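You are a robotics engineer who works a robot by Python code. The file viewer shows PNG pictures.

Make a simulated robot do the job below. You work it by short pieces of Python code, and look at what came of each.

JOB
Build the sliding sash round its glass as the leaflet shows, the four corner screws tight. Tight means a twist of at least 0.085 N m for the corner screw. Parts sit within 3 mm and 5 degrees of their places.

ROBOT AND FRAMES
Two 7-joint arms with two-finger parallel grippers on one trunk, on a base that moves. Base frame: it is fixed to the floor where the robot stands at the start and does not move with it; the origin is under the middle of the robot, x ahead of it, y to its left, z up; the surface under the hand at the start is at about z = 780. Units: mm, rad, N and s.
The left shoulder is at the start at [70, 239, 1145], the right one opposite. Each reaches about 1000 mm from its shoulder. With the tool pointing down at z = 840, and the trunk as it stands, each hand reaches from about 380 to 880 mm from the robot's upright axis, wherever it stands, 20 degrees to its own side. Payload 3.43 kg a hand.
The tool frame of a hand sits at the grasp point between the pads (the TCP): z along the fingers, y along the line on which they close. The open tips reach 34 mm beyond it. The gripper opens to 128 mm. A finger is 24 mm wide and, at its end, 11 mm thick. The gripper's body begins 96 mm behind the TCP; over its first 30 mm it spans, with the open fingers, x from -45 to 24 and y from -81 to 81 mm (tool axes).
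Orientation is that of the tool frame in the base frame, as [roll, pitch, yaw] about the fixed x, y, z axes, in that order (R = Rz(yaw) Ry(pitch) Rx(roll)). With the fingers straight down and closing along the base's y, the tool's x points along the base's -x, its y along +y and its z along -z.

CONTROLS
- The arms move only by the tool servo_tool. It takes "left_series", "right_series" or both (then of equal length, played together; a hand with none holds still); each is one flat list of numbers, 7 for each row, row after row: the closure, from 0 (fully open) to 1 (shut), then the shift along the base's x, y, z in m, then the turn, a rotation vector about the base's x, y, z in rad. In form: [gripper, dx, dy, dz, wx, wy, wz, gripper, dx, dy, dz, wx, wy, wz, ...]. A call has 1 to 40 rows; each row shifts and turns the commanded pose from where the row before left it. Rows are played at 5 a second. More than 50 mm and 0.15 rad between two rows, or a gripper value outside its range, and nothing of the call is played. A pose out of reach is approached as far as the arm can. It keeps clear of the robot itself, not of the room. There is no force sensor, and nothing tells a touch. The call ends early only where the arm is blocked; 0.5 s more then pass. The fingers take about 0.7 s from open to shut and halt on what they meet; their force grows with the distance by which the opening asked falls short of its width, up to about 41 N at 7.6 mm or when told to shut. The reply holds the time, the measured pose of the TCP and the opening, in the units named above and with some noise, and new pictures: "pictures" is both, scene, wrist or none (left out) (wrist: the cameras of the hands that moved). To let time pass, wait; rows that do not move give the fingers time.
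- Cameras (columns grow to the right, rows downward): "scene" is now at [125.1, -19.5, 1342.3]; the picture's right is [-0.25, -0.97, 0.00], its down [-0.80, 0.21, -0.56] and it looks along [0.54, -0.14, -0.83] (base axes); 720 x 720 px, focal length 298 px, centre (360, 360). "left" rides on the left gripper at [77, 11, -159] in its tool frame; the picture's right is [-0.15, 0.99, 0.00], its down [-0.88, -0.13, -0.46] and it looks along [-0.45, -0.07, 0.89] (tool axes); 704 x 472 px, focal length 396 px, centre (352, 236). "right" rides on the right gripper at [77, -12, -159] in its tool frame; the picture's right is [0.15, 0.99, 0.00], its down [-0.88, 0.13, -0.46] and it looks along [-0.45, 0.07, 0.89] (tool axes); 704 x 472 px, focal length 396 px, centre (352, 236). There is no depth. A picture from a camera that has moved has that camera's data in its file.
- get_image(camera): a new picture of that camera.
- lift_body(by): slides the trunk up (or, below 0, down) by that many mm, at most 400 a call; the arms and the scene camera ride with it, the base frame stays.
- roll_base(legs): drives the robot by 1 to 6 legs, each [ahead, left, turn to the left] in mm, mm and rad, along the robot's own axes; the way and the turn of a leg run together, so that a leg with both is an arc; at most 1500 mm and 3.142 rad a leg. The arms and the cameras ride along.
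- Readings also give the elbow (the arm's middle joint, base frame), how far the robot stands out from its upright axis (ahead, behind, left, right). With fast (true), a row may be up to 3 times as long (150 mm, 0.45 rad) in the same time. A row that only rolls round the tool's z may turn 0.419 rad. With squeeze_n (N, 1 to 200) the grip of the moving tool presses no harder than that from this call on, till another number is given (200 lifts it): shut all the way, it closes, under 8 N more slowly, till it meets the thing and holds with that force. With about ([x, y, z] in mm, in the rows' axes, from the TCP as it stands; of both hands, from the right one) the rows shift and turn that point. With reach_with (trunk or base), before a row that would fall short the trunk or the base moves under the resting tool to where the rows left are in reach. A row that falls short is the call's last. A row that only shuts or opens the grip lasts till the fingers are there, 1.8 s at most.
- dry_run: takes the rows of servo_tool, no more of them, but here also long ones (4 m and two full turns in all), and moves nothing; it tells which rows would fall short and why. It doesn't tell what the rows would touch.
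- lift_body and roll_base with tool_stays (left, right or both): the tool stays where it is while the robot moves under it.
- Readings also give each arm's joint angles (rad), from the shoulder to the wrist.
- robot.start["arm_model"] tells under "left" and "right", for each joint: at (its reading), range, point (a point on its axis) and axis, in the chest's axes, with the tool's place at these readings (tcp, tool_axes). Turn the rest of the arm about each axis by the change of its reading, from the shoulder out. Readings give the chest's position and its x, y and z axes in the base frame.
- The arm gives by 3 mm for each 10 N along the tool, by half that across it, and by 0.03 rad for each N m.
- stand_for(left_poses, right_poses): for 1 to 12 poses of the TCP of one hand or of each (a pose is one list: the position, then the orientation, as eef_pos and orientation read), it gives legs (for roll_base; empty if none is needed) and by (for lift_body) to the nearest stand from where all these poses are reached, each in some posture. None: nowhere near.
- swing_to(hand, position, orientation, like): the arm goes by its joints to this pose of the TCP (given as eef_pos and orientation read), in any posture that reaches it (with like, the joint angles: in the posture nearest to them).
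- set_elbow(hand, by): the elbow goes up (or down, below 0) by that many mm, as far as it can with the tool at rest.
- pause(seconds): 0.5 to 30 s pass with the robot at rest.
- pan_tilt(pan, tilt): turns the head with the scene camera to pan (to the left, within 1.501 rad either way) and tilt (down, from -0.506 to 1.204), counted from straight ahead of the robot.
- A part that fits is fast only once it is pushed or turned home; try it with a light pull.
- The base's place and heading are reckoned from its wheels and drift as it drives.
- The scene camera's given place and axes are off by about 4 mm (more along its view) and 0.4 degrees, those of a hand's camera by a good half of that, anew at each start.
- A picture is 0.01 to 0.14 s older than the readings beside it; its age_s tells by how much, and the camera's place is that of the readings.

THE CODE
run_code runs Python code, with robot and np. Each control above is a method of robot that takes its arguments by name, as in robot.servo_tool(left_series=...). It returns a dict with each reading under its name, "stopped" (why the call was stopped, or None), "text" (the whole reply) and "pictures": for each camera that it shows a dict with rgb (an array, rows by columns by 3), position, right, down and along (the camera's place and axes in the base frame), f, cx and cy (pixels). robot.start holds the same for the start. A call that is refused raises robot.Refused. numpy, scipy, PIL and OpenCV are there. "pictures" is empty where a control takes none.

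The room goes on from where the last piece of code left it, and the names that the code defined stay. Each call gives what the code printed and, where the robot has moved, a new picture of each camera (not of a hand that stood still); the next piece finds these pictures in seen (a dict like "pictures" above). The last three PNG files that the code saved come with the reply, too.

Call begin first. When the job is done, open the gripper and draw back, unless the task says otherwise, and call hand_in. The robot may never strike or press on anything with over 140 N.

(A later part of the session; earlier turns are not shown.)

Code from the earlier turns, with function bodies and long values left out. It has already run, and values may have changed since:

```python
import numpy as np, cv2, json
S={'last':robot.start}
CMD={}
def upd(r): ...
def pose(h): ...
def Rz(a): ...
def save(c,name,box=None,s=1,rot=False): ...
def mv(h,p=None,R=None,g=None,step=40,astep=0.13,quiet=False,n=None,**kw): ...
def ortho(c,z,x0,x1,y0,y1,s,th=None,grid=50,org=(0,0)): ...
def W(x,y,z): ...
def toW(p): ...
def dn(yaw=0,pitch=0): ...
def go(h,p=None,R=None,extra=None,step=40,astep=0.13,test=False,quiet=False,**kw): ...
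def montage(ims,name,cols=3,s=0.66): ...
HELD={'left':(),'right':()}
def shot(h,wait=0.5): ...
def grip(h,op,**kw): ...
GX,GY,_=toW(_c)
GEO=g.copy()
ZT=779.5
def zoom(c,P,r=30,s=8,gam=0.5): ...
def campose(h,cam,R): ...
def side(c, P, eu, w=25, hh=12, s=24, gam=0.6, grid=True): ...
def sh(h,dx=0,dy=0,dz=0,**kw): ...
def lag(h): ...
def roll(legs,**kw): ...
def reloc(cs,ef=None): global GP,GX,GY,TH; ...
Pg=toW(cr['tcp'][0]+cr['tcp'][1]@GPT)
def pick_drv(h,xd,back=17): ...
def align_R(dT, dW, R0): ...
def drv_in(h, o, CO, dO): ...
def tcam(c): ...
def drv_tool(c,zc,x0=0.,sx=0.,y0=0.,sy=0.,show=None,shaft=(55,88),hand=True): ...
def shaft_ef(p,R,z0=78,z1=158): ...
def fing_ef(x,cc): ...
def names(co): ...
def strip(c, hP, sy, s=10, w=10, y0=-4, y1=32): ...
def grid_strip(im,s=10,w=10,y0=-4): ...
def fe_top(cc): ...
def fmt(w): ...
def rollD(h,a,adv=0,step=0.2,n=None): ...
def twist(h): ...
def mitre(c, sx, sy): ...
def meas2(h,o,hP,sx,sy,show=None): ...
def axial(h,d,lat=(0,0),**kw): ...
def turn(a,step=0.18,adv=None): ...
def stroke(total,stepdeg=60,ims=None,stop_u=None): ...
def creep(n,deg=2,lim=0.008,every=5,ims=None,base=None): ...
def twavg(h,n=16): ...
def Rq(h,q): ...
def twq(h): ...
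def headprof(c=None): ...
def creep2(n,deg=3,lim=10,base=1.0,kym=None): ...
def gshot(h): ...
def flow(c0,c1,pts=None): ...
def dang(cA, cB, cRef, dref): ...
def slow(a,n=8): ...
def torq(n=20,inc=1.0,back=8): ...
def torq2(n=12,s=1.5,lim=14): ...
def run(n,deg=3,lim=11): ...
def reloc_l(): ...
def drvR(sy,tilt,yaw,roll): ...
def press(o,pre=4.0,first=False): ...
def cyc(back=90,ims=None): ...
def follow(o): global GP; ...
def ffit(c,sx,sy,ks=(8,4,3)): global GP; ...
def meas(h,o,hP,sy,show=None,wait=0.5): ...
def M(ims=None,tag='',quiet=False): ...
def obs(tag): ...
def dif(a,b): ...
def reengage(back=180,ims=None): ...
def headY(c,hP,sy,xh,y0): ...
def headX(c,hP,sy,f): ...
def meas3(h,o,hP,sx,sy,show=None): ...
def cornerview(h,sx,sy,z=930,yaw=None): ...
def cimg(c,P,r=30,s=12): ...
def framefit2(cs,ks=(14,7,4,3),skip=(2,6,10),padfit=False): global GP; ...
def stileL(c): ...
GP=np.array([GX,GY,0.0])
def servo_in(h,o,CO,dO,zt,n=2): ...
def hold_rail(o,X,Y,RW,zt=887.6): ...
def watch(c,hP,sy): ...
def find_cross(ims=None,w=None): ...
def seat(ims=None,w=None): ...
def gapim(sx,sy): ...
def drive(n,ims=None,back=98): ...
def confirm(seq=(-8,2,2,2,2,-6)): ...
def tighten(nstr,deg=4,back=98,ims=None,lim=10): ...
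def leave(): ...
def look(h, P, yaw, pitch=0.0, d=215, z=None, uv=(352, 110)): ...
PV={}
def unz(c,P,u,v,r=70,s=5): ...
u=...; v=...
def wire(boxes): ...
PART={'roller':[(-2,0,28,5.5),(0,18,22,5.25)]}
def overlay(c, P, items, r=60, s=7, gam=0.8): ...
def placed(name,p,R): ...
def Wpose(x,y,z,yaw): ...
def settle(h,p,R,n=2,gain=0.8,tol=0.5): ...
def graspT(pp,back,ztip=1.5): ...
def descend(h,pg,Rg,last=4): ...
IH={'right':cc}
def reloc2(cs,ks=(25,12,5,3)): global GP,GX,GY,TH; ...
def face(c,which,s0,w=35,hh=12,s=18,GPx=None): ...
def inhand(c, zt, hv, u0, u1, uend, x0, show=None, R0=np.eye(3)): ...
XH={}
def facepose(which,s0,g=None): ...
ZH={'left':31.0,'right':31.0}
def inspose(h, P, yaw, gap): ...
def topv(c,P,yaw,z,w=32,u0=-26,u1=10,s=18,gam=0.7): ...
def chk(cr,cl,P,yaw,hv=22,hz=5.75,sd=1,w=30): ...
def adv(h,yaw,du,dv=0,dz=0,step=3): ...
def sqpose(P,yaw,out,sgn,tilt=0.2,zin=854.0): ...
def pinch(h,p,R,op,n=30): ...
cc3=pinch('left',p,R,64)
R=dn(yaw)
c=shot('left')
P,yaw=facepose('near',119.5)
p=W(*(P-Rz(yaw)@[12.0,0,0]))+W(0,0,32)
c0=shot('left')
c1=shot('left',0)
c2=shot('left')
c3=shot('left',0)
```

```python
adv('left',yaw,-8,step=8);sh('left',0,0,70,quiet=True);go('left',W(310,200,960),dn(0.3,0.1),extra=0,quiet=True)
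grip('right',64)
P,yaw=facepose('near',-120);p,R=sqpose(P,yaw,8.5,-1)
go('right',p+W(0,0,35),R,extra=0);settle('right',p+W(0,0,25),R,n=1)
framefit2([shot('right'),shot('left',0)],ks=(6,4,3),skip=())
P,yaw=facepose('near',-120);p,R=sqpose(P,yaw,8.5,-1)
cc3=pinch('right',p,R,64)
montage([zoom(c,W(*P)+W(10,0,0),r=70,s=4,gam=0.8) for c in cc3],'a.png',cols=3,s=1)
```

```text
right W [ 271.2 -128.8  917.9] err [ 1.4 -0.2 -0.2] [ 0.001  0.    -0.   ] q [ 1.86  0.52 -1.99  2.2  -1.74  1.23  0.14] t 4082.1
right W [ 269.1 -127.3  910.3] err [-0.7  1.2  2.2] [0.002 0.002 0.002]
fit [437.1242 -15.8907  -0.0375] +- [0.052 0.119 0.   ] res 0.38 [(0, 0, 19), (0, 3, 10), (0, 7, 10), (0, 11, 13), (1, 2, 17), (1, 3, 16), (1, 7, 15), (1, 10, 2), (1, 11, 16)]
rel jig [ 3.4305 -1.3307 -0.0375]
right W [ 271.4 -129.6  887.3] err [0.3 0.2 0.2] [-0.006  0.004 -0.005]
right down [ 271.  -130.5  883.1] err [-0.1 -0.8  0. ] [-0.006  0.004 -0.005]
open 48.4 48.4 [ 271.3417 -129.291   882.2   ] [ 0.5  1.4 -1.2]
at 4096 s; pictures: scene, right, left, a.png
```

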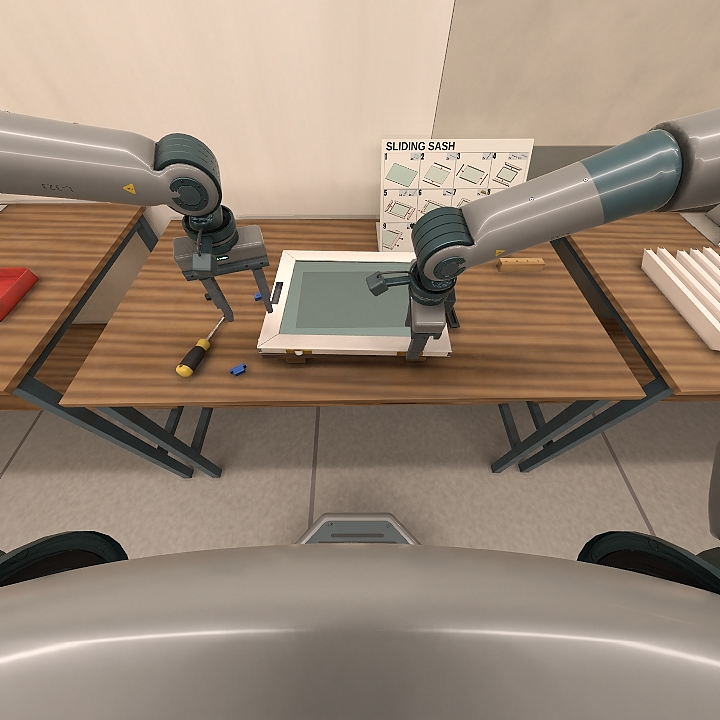

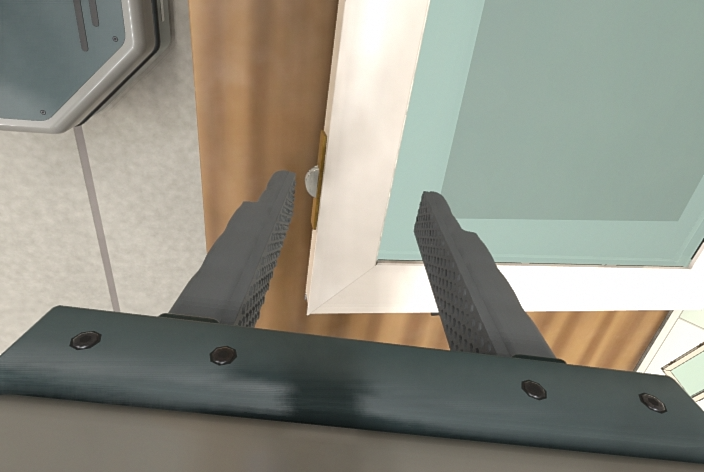

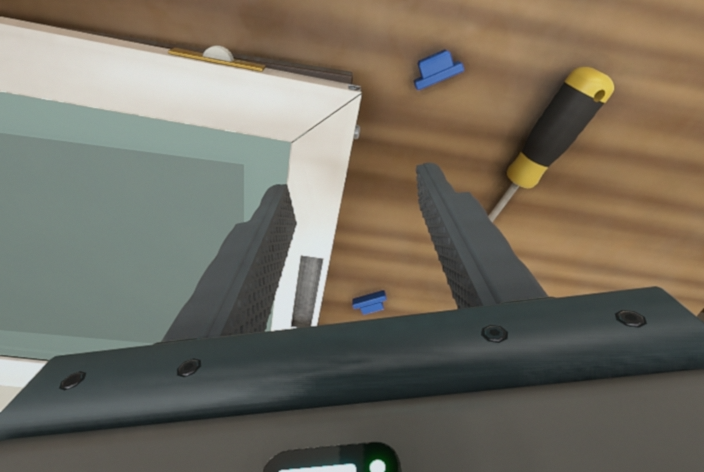

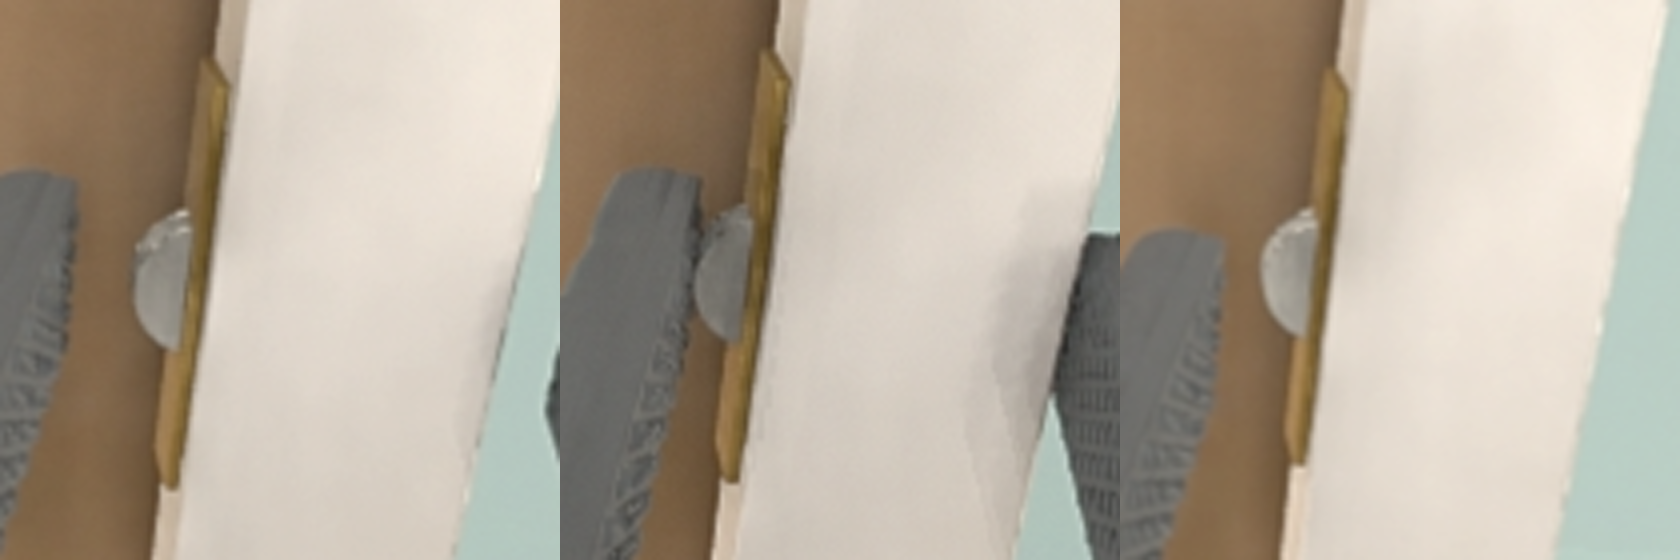

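```python
def tug(h,P,yaw,wd,Ryaw=None,u=12.0,op=None,n=2,zt=32):
    op=wd+10 if op is None else op
    grip(h,op)
    R=dn(yaw if Ryaw is None else Ryaw);p=W(*(P-Rz(yaw)@[u,0,0]))+W(0,0,zt);b=W(*(Rz(yaw)@[-1,0,0]))
    go(h,p+8*b+W(0,0,35),R,extra=0,quiet=True);go(h,p+8*b,R,extra=0,step=12,quiet=True);settle(h,p+5*b,R)
    mv(h,CMD[h][0]+p-pose(h)[0],step=2,quiet=True);c0=shot(h)
    grip(h,0,squeeze_n=n);upd(robot.pause(seconds=1.5));o=S['last'][h+'_opening'];c1=shot(h,0);print('held',o,lag(h))
    if o>wd-3:
        adv(h,yaw,-3,step=1);print(S['last'][h+'_opening'],lag(h));c2=shot(h,0)
        adv(h,yaw,-4,step=1);print(S['last'][h+'_opening'],lag(h))
    else: c2=c1
    grip(h,op,squeeze_n=200);adv(h,yaw,-6,step=6);c3=shot(h)
    montage([topv(c,P,yaw,P[2]+5.75,w=36,u0=-20,u1=10,s=10) for c in (c0,c1,c2,c3)],'a.png',cols=2,s=1)
tug('right',P,yaw,56)
```

```text
right W [ 246.5 -129.4  880. ] err [ 1.2 -0.7 -0.5] [-0.     0.008  0.001]
held 56.0 [-1.   0.3 -1. ]
39.6 [-0.3  0.3 -1.6]
18.6 [-0.5  0.3 -0.6]
at 4113 s; pictures: scene, right, a.png
```

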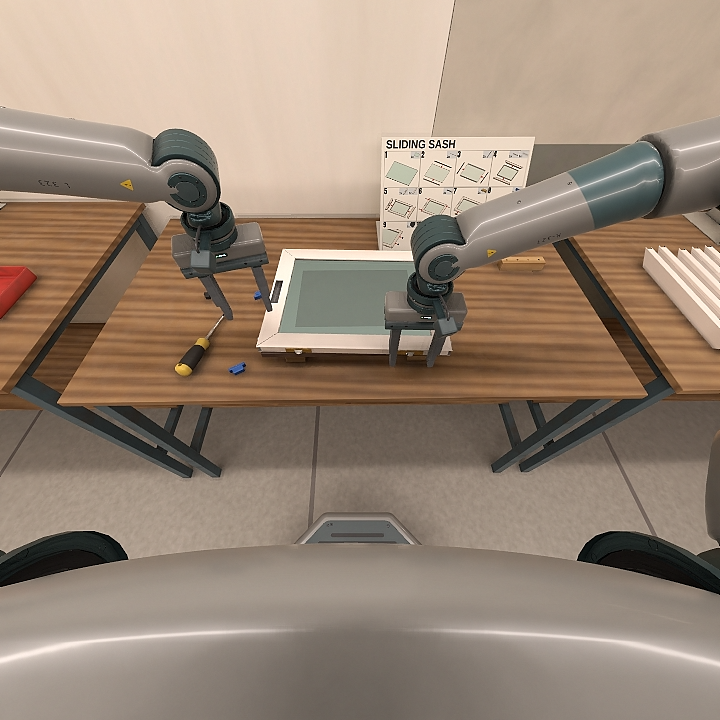

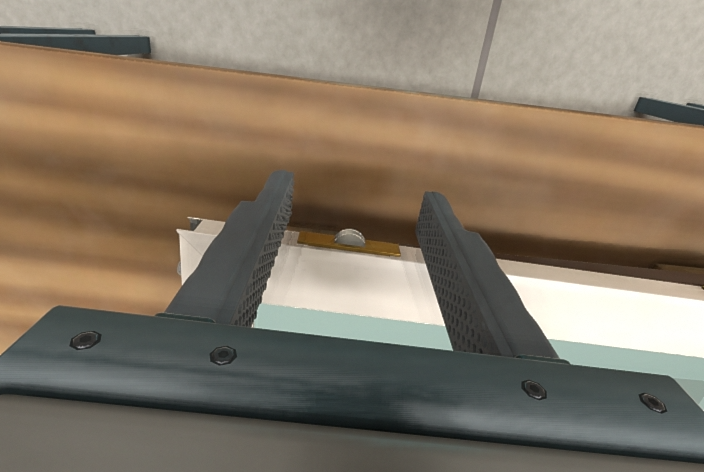

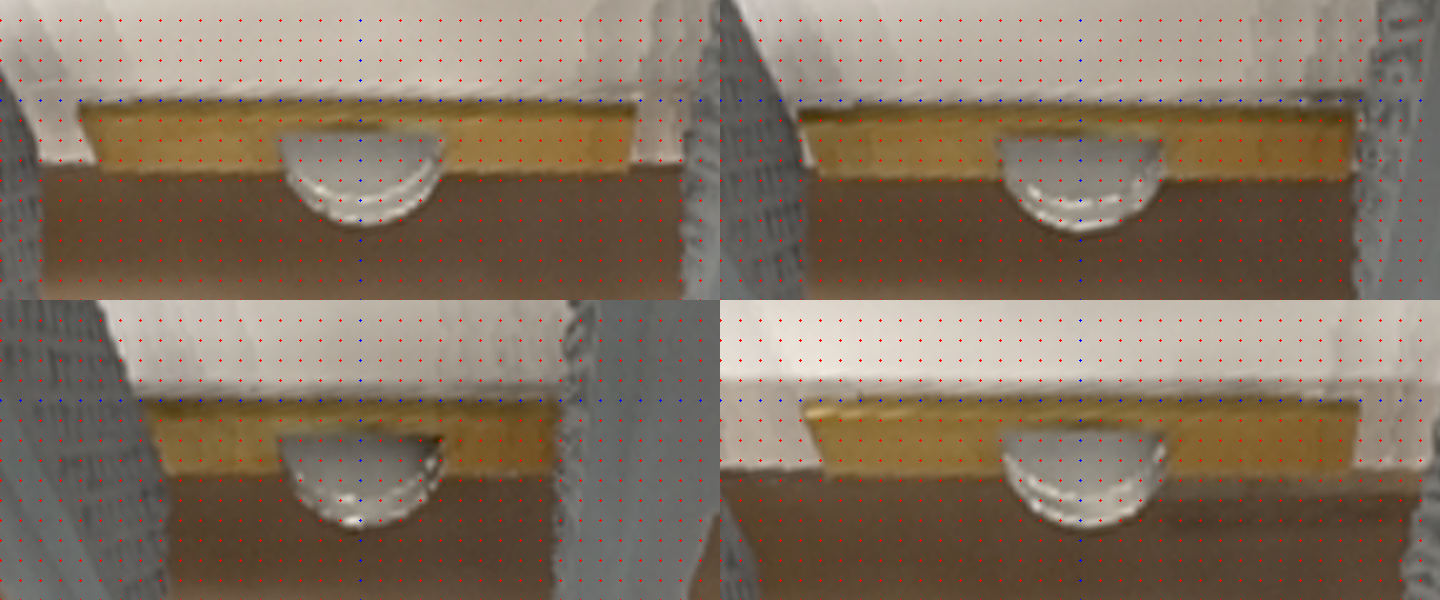

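```python
sh('right',0,0,80,quiet=True)
go('right',W(330,-250,980),dn(-0.5,0.0),extra=0,quiet=True)
c=shot('left');save(ortho(c,ZT+10,225,305,225,315,10,grid=10),'a.png')
```

```text
at 4115 s; pictures: scene, right, a.png
```

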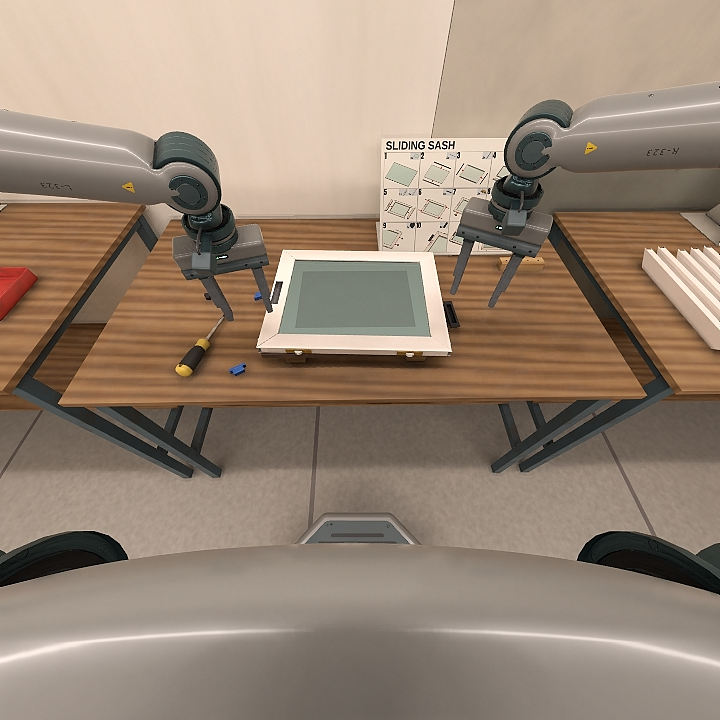

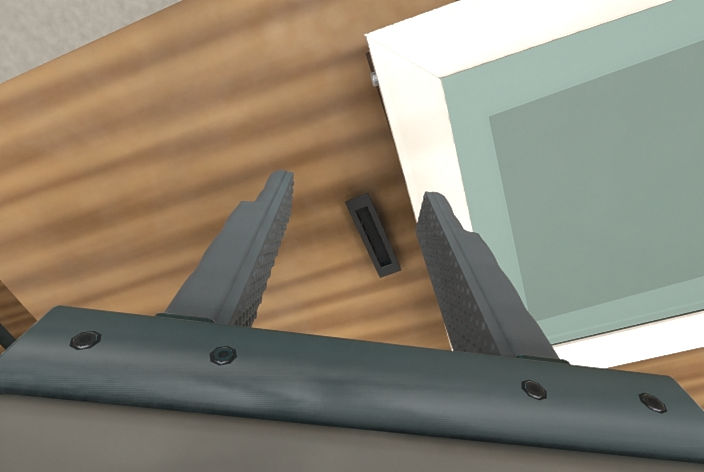

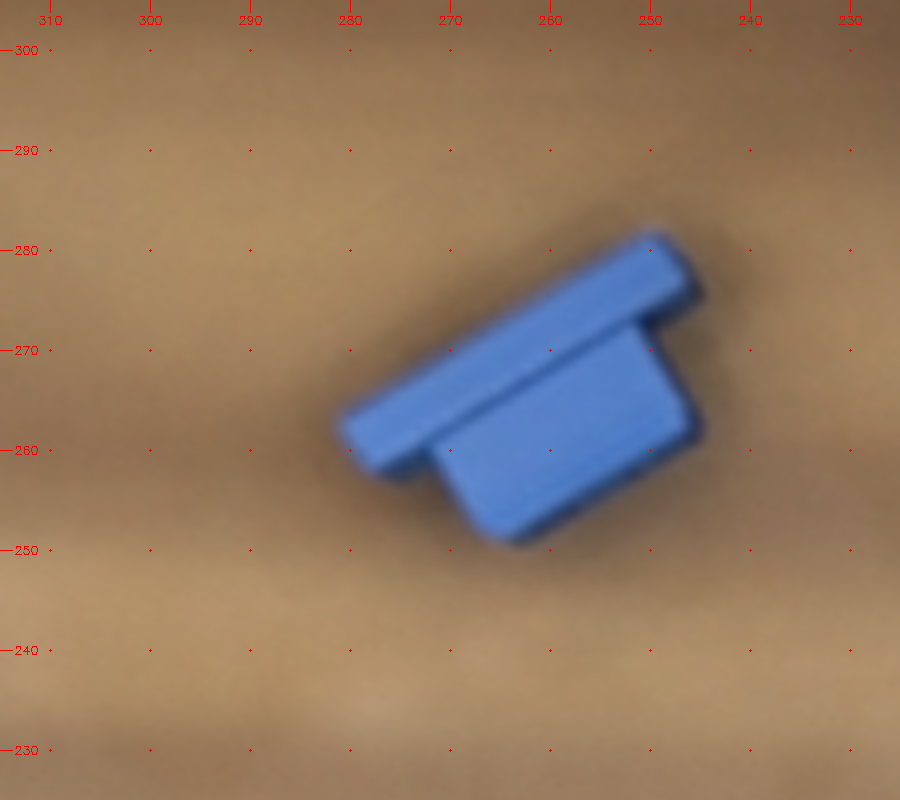

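```python
PV['guideN']=[c]
grip('left',90)
pl,Rl=campose('left',W(150,459,872),dn(-1.035,1.05));print(toW(pl))
go('left',W(260,300,960),dn(-0.7,0.5),extra=0,quiet=True)
go('left',pl,Rl,extra=0);c2=shot('left');PV['guideN'].append(c2)
u=np.array([np.cos(3.677),np.sin(3.677),0]);v=np.array([-np.sin(3.677),np.cos(3.677),0])
Pg=np.array([267,262,ZT+6])
save(np.vstack([side(c2,Pg-18*v,u,w=20,hh=10,s=24),side(c2,Pg-12*v,u,w=20,hh=10,s=24)]),'a.png')
```

```text
[231.43   300.3028 856.8895]
extra 0 left hand would fall short: row 3, 4, 5 (row 3: joint 3, 7 at its end (1 is at the shoulder); short by 21.0 mm and 0.14 rad; another posture of the arm reaches the last pose; with reach_with the robot looks for a place from which the rows are in reach)
Traceback (most recent call last):
  File "code339", line 5, in <module>
    go('left',pl,Rl,extra=0);c2=shot('left');PV['guideN'].append(c2)
    ~~^^^^^^^^^^^^^^^^^^^^^^
  File "code15", line 34, in go
    raise RuntimeError('not in reach')
RuntimeError: not in reach
at 4118 s; pictures: scene, left
```

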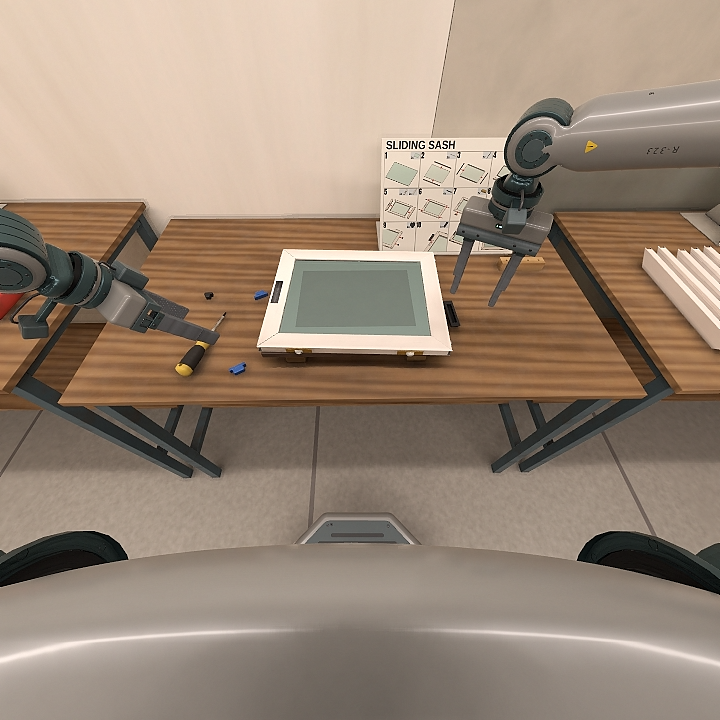

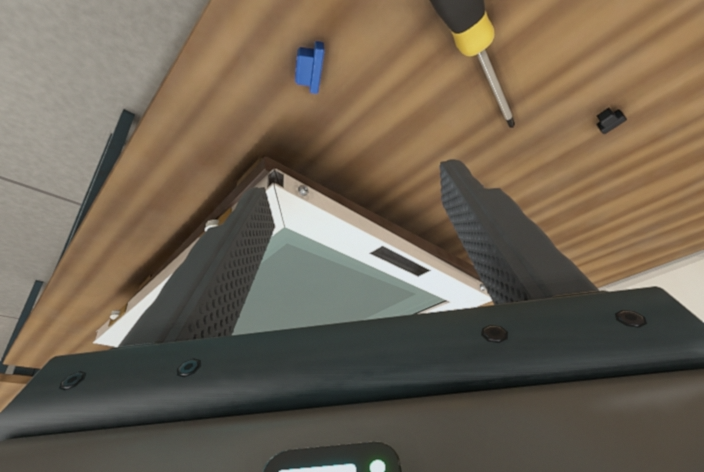

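```python
for cam,yw,pit in [((165,434,880),-0.65,0.85),((165,434,890),-0.5,0.75),((175,417,900),-0.45,0.65)]:
    pl,Rl=campose('left',W(*cam),dn(yw,pit));print(toW(pl))
    if toW(pl)[2]>845 and go('left',pl,Rl,extra=0,test=True): break
else: raise RuntimeError
go('left',pl,Rl,extra=0);c2=shot('left');PV['guideN'].append(c2)
u=np.array([np.cos(3.677),np.sin(3.677),0]);v=np.array([-np.sin(3.677),np.cos(3.677),0])
Pg=np.array([267,262,ZT+6])
save(np.hstack([side(c2,Pg-18*v,u,w=16,hh=14,s=24),side(c2,Pg-12*v,u,w=16,hh=14,s=24)]),'a.png')
```

```text
[294.8545 321.4659 829.8216]
[305.0652 344.9471 822.9529]
[312.5688 338.3301 816.7542]
Traceback (most recent call last):
  File "code340", line 4, in <module>
    else: raise RuntimeError
          ^^^^^^^^^^^^^^^^^^
RuntimeError
at 4118 s; pictures: none, as the robot has not moved
```

```python
for cam,yw,pit in [((150,459,900),-0.65,0.9),((155,450,915),-0.6,0.8),((160,442,930),-0.5,0.7)]:
    pl,Rl=campose('left',W(*cam),dn(yw,pit));print(toW(pl))
    if toW(pl)[2]>850 and go('left',pl,Rl,extra=0,test=True): break
else: raise RuntimeError
go('left',pl,Rl,extra=0);c2=shot('left');PV['guideN'].append(c2)
u=np.array([np.cos(3.677),np.sin(3.677),0]);v=np.array([-np.sin(3.677),np.cos(3.677),0])
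Pg=np.array([267,262,ZT+6])
save(np.hstack([side(c2,Pg-18*v,u,w=16,hh=14,s=24),side(c2,Pg-12*v,u,w=16,hh=14,s=24)]),'a.png')
```

```text
[281.6803 345.0778 858.4547]
ok extra 0
left W [280.  343.9 858.3] err [-1.7 -1.1 -0.2] [-0.001 -0.    -0.002] q [ 1.55  1.5  -2.09  2.22 -2.39  0.28 -2.59] t 4119.9
at 4120 s; pictures: scene, left, a.png
```

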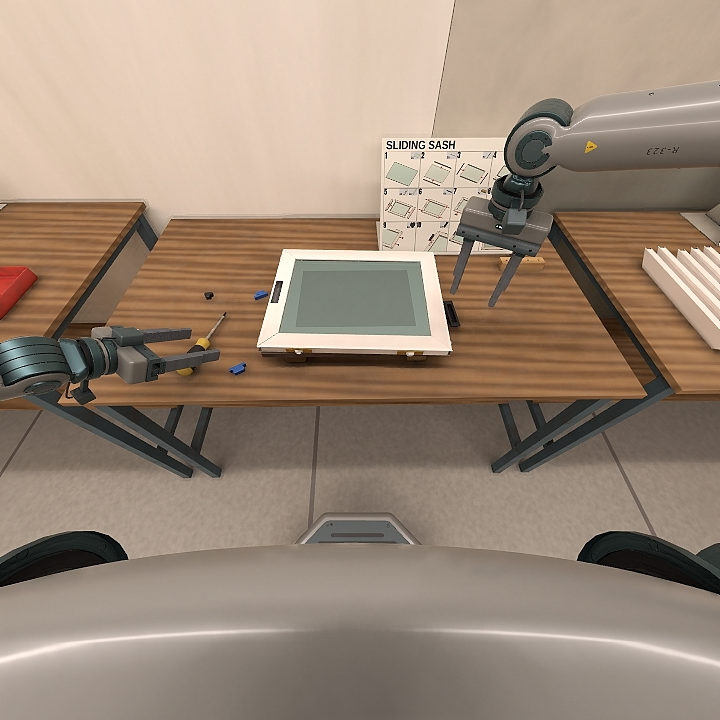

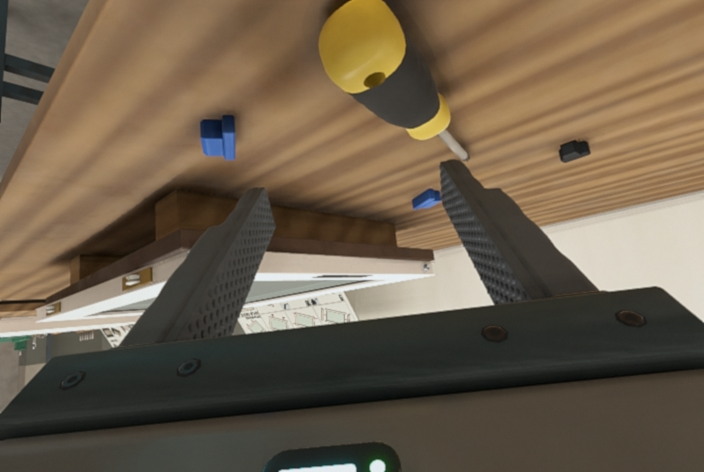

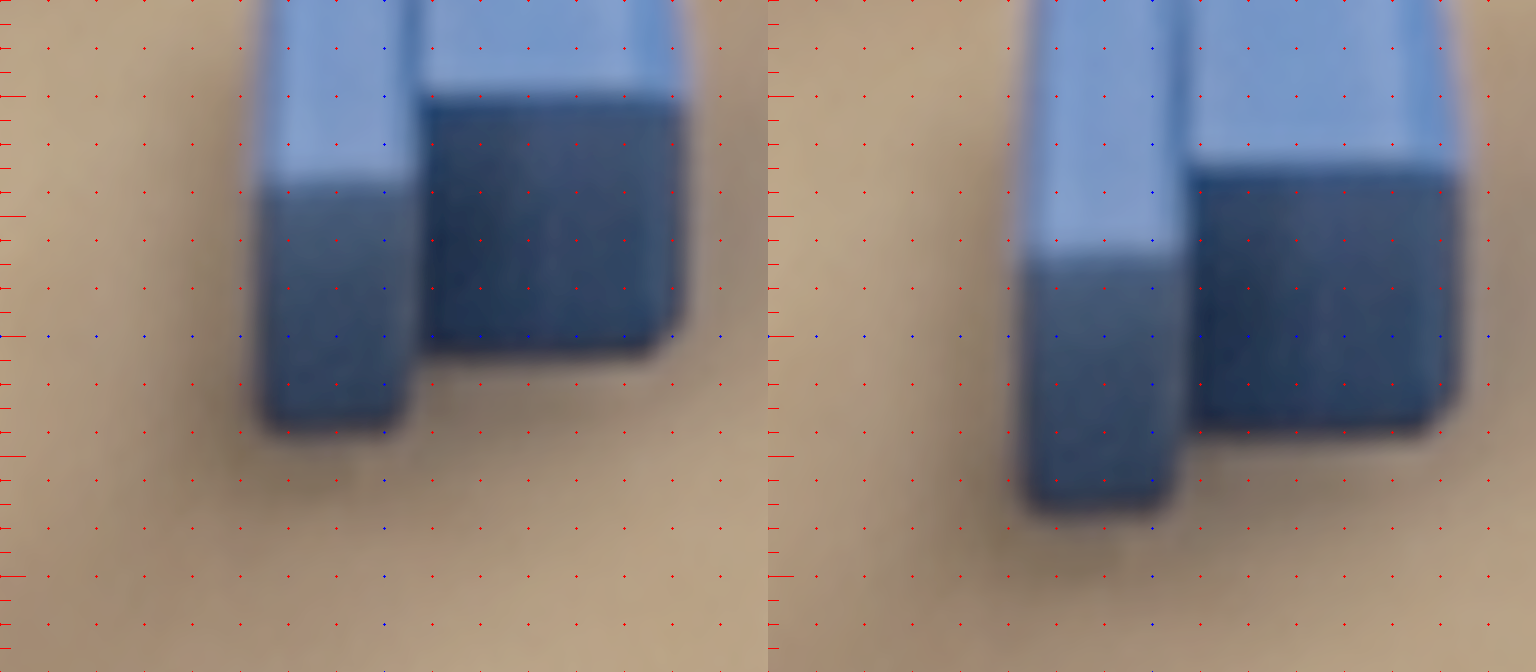

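```python
PART['guide']=[(-6,0,18.3,5.5),(0,12,12,5.5)]
go('left',W(260,300,960),dn(-0.3,0.3),extra=0,quiet=True)
grip('left',52)
NP=[266.3,261.3,ZT+5.5,3.677]
Rg=dn(NP[3]);pg=graspT(NP,11)
go('left',pg+W(0,0,110),Rg);go('left',pg+W(0,0,25),Rg,extra=0,quiet=True);settle('left',pg+W(0,0,22),Rg)
c=shot('left');p,R=Wpose(*NP)
save(overlay(c,p,[(placed('guide',p,R),(255,0,0))],r=60,s=8),'a.png')
```

```text
extra 0 left hand would fall short: row 7, 8, 9, 10, 11, 12, 13, 14, 15, 16, 17, 18 (row 7: joint 7 at its end (1 is at the shoulder); short by 3.0 mm and 0.122 rad; another posture of the arm reaches the last pose; with reach_with the robot looks for a place from which the rows are in reach)
left W [277.7 265.4 925.6] err [ 1.9 -1.5 -0.1] [-0.007  0.005 -0.005] q [ 1.84  0.94 -1.94  2.11 -1.52  1.35  1.68] t 4129.2
left W [276.9 267.4 837.9] err [1.2 0.5 0.2] [0.004 0.001 0.   ]
at 4133 s; pictures: scene, left, a.png
```

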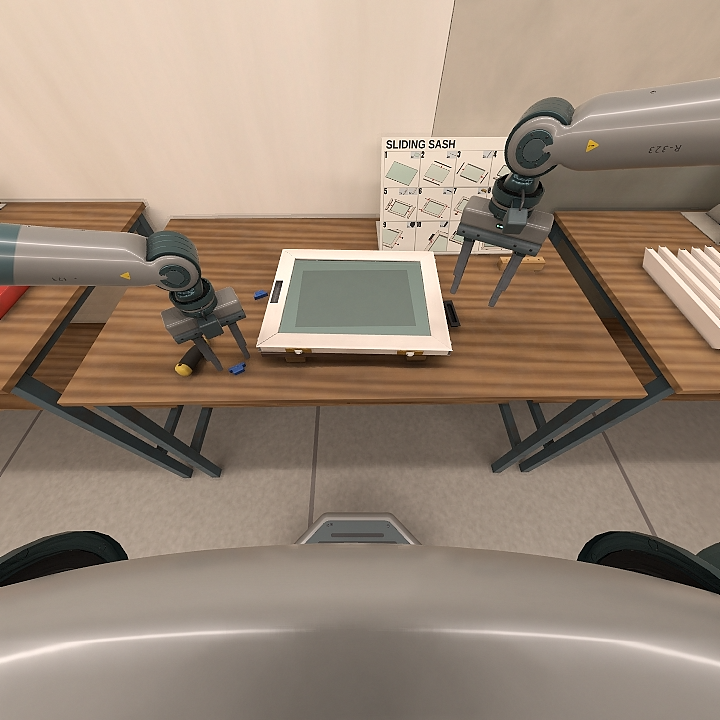

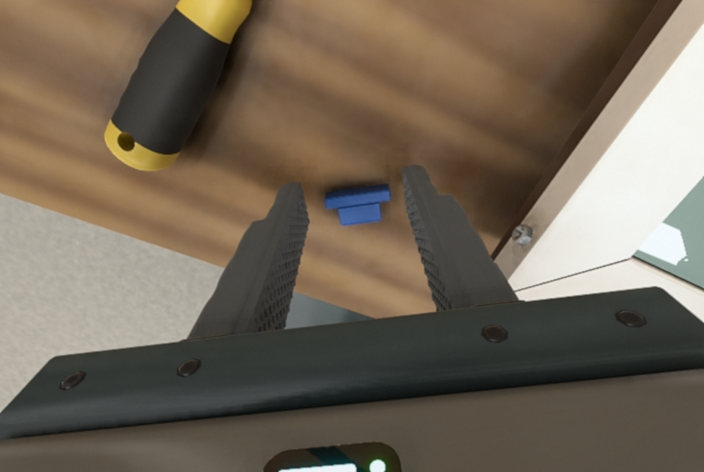

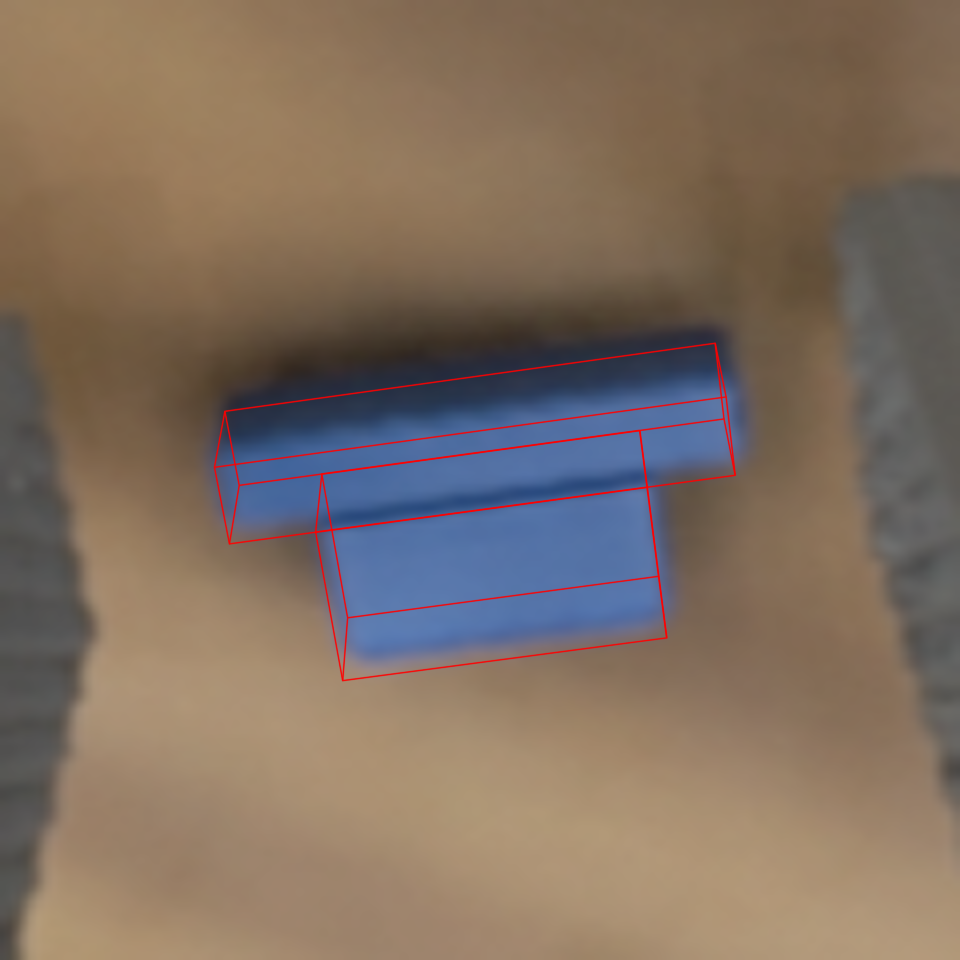

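```python
PART['guide']=[(-6,0,19,5.5),(0,12,12,5.5)]
def nudge(pp,du,dv,dy=0):
    d=Rz(pp[3])@[du,dv,0];pp[0]+=d[0];pp[1]+=d[1];pp[3]+=dy
def pick(h,pp,back,Rg,n=25,up=25):
    pg=graspT(pp,back);descend(h,pg,Rg);z=[pose(h)[0][2]]
    ca=shot(h,0)
    print(grip(h,0,squeeze_n=n));z.append(pose(h)[0][2]);upd(robot.pause(seconds=0.8));z.append(pose(h)[0][2]);print(S['last'][h+'_opening'],toW(pose(h)[0]),z)
    cb=shot(h,0);ZH[h]=np.mean(z)-pp[2]
    sh(h,0,0,up,step=12,quiet=True);cc=shot(h);IH[h]=cc
    montage([zoom(c,(352,215),r=60,s=4,gam=0.7) for c in (ca,cb,cc)],'a.png',cols=3,s=1);print('ZH',ZH[h])
nudge(NP,-0.9,0.6)
pick('left',NP,10.5,Rg)
XH['left']=inhand(IH['left'],ZH['left']-5.5,12,1,10,11.2,[-10.5,0,0])
```

```text
left W [276.7 266.4 820.1] err [ 0.3 -0.2  0.4] [-0.006  0.002  0.003]
left down [277.7 266.2 816.6] err [ 1.3 -0.4  0.9] [-0.006  0.002  0.003]
37.2
37.2 [276.2364 267.2781 814.8   ] [np.float64(816.6), np.float64(814.6), np.float64(814.8)]
ZH 30.33333333333337
fit [-12.2483  -0.2485   0.0096  12.035 ] +- [0.095 0.1   0.015 0.059] res 0.02 [(0, 0, 20), (0, 1, 20), (0, 2, 20)]
at 4140 s; pictures: scene, left, a.png
```

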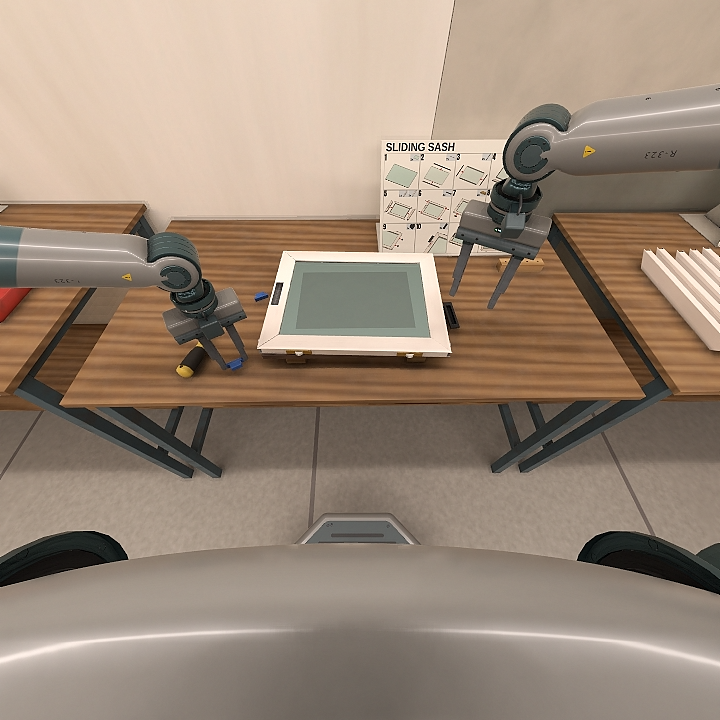

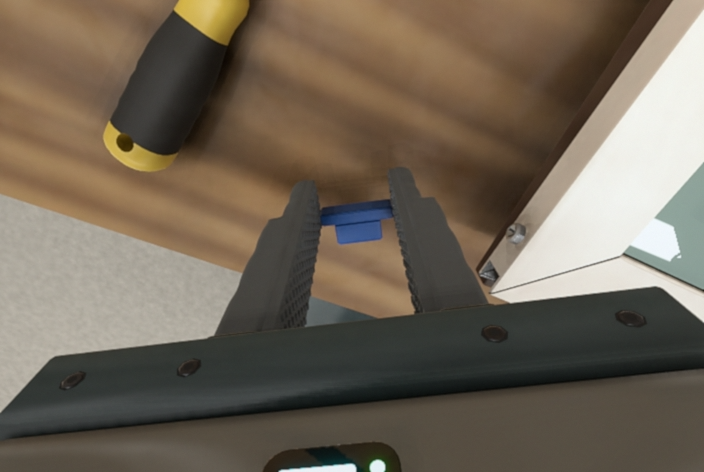

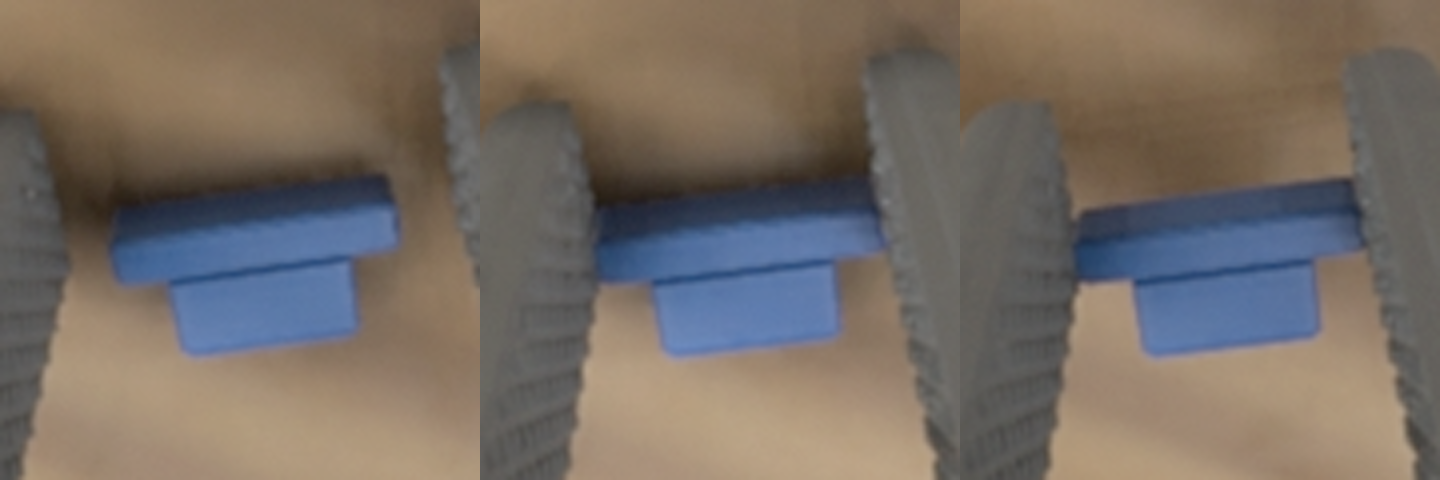

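```python
sh('left',0,0,130,quiet=True);HELD['left']=([[x,y,z] for x in (-26,-4) for y in (-21,21) for z in (22,37)],)
go('left',W(330,200,980),dn(np.pi),extra=0,quiet=True)
go('right',W(230,-180,990),dn(-0.5,0),extra=0,quiet=True)
r=roll([[205,0,0]])
go('left',W(540,90,975),dn(np.pi),extra=0,quiet=True)
cs=[shot('left'),shot('right',0)]
go('left',W(590,100,935),dn(np.pi,0.3),extra=0);cs.append(shot('left'))
save(np.hstack([ortho(c,GEO[7],250,630,-260,240,1.4) for c in cs[:2]]),'a.png')
```

```text
base [-32.4 -14.1   0. ] -0.243
left W [589.9  99.1 933.1] err [-0.1 -0.9 -1.9] [-0.001  0.001  0.005] q [ 1.67  0.42 -1.78  1.42 -1.2   1.58  0.99] t 4149.9
at 4150 s; pictures: scene, right, left, a.png
```

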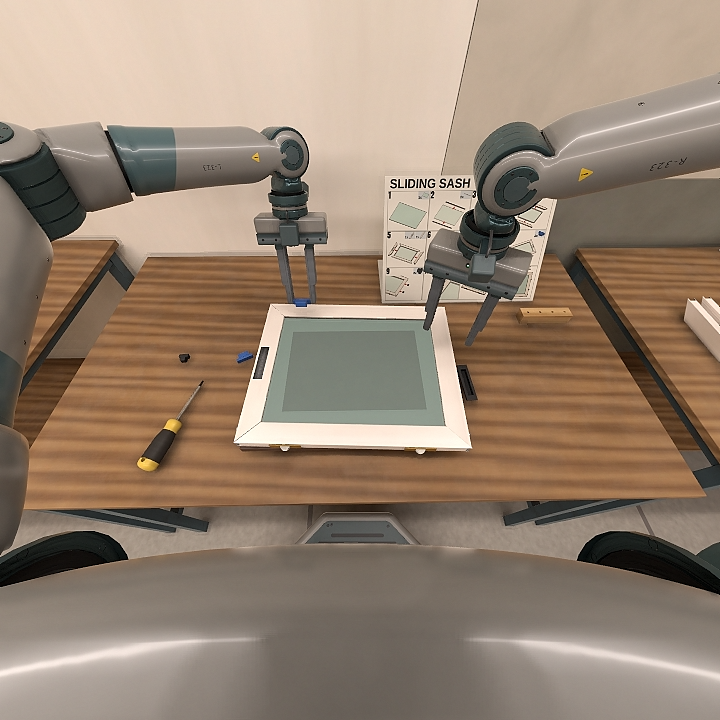

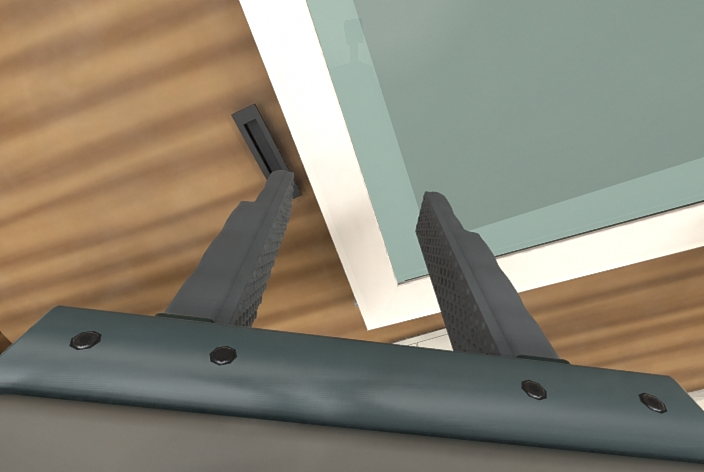

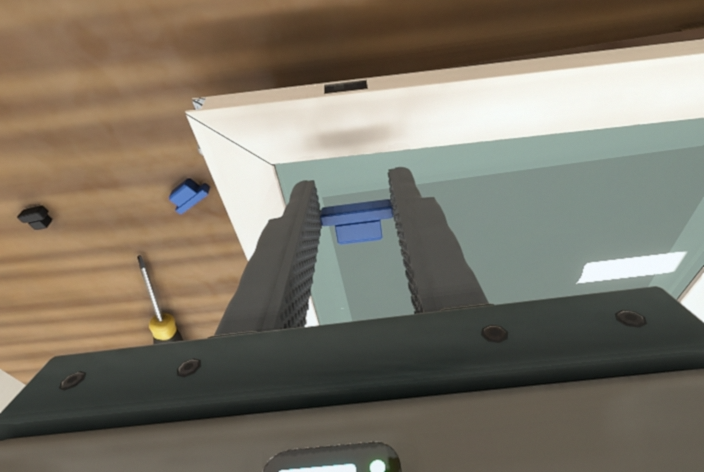

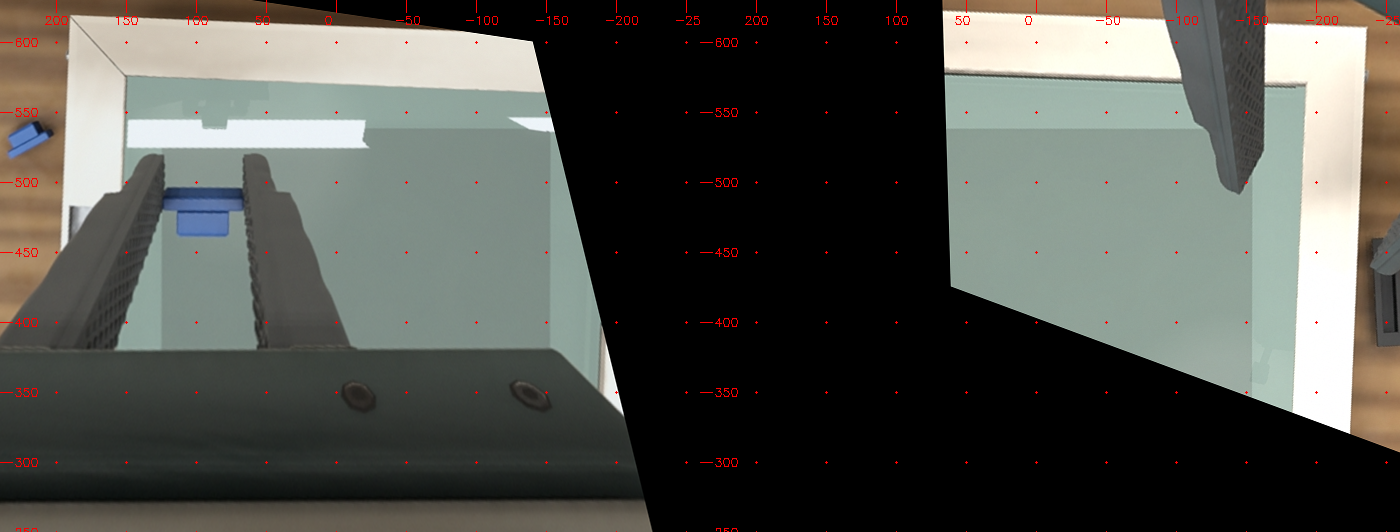

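```python
GP=GP+[439.7-GX,0,0];GX=439.7
reloc(cs);framefit2(cs,ks=(10,6,4,3),skip=())
save(face(cs[2],'far',115),'a.png')
```

```text
fit [439.48   -13.8407  -0.0009] +- [0.128 0.078 0.002] res 0.1 [(0, 0, 30), (0, 2, 12), (1, 1, 26), (2, 0, 12), (2, 2, 17)]
jig 439.49297988818813 -13.423685405024816 -0.22141559221739046
fit [440.6458 -16.1579  -0.0392] +- [0.05  0.086 0.001] res 0.18 [(0, 1, 17), (0, 2, 12), (0, 9, 26), (1, 0, 24), (1, 1, 13), (2, 1, 21), (2, 2, 8), (2, 5, 20), (2, 9, 23)]
rel jig [ 1.1528 -2.7343 -0.0392]
at 4150 s; pictures: a.png
```

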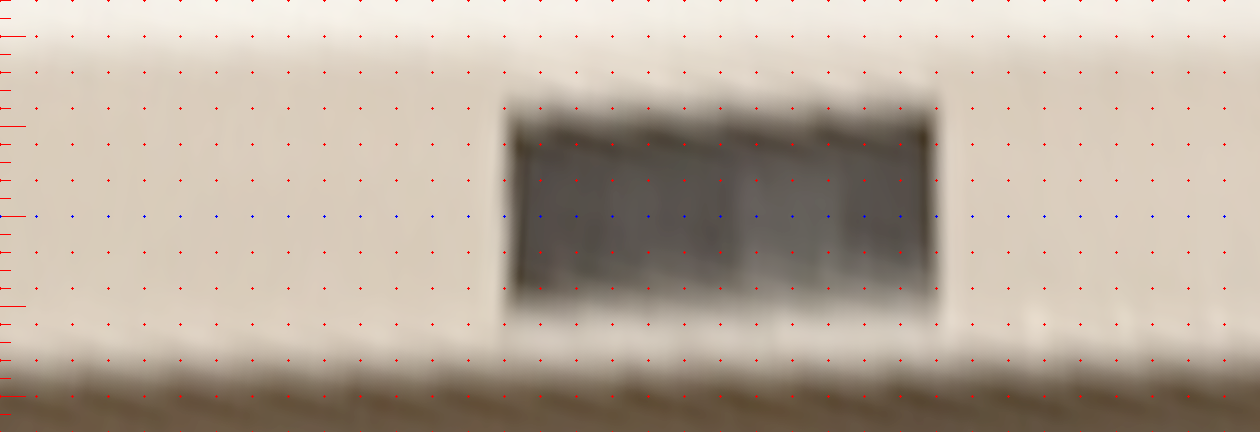

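```python
ZH['left']=30.6
P,yaw=facepose('far',120);p,R=inspose('left',P,yaw,18);print(toW(p))
go('left',p+W(0,0,35),R,extra=0,quiet=True);go('left',p,R,step=12,extra=0);settle('left',p,R,n=3)
cl=shot('left');save(topv(cl,P,yaw,P[2]+5.5,w=26,u0=-26,u1=10,s=24),'a.png')
```

```text
[645.8908  95.7508 879.0592]
left W [645.6  94.4 879.3] err [-0.3 -1.4  0.2] [ 0.    -0.002  0.   ] q [ 1.63  0.42 -1.83  1.47 -1.5   1.34  1.02] t 4153.7
left W [645.9  96.2 878.3] err [ 0.1  0.5 -0.8] [ 0.001 -0.002  0.   ]
at 4157 s; pictures: scene, left, a.png
```

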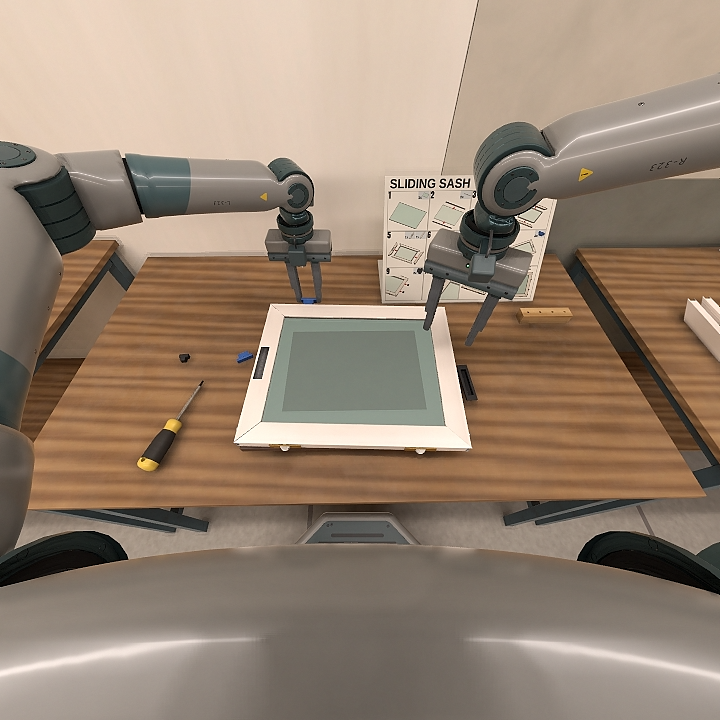

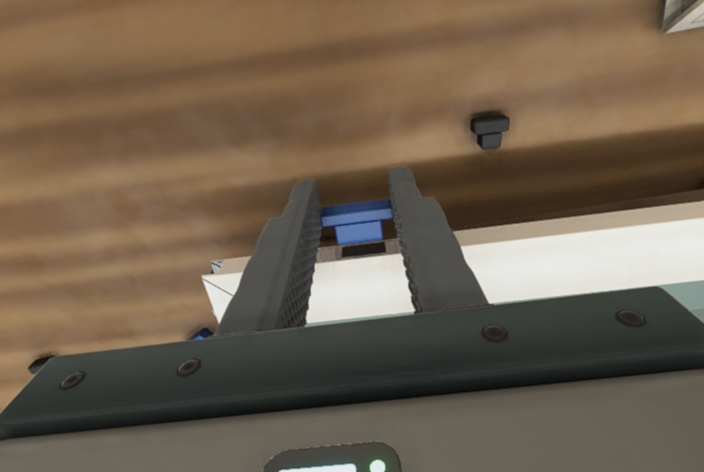

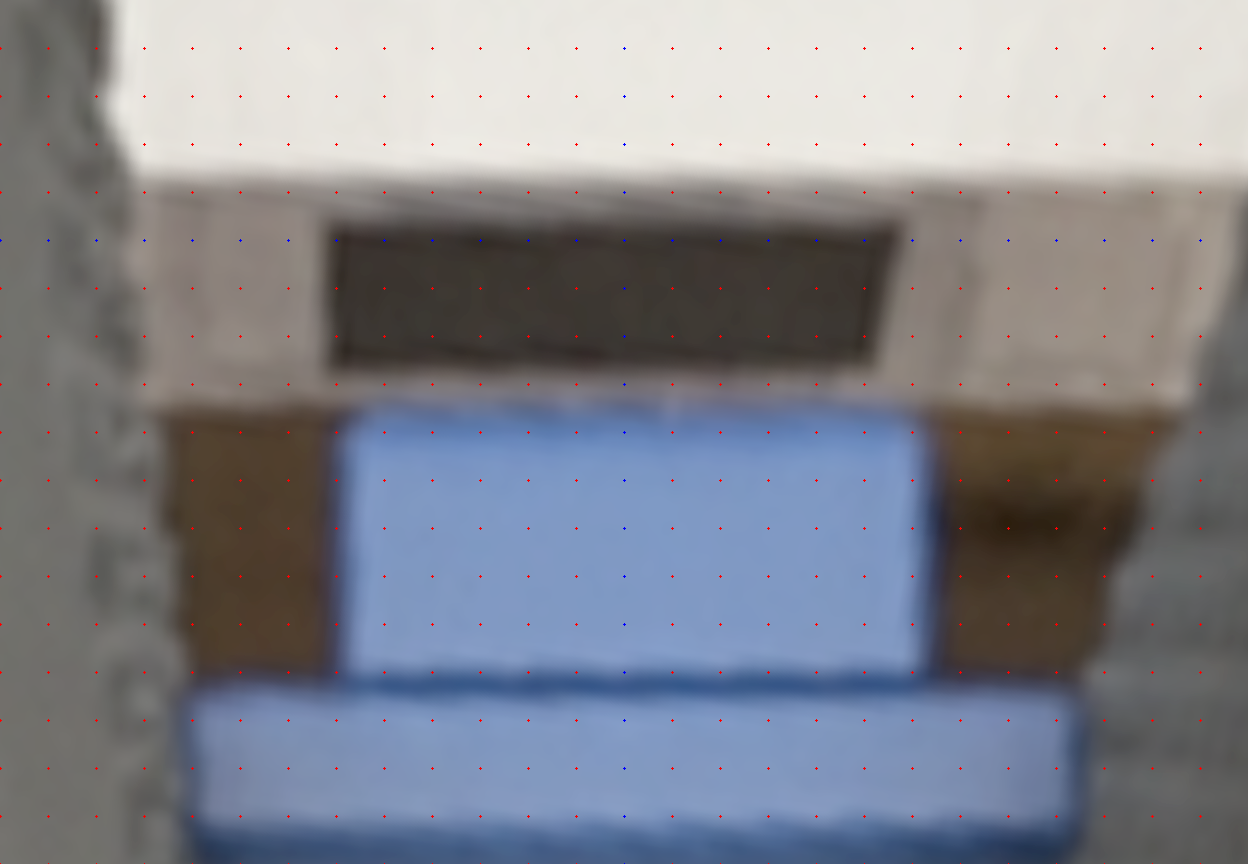

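```python
adv('left',yaw,5,0.9,0.4);c1=shot('left');print(toW(pose('left')[0]),lag('left'))
save(topv(c1,P,yaw,P[2]+5.5,w=26,u0=-22,u1=8,s=24),'a.png')
```

```text
[640.5977  94.8989 878.2   ] [-0.7 -1.9 -0.4]
at 4158 s; pictures: scene, left, a.png
```

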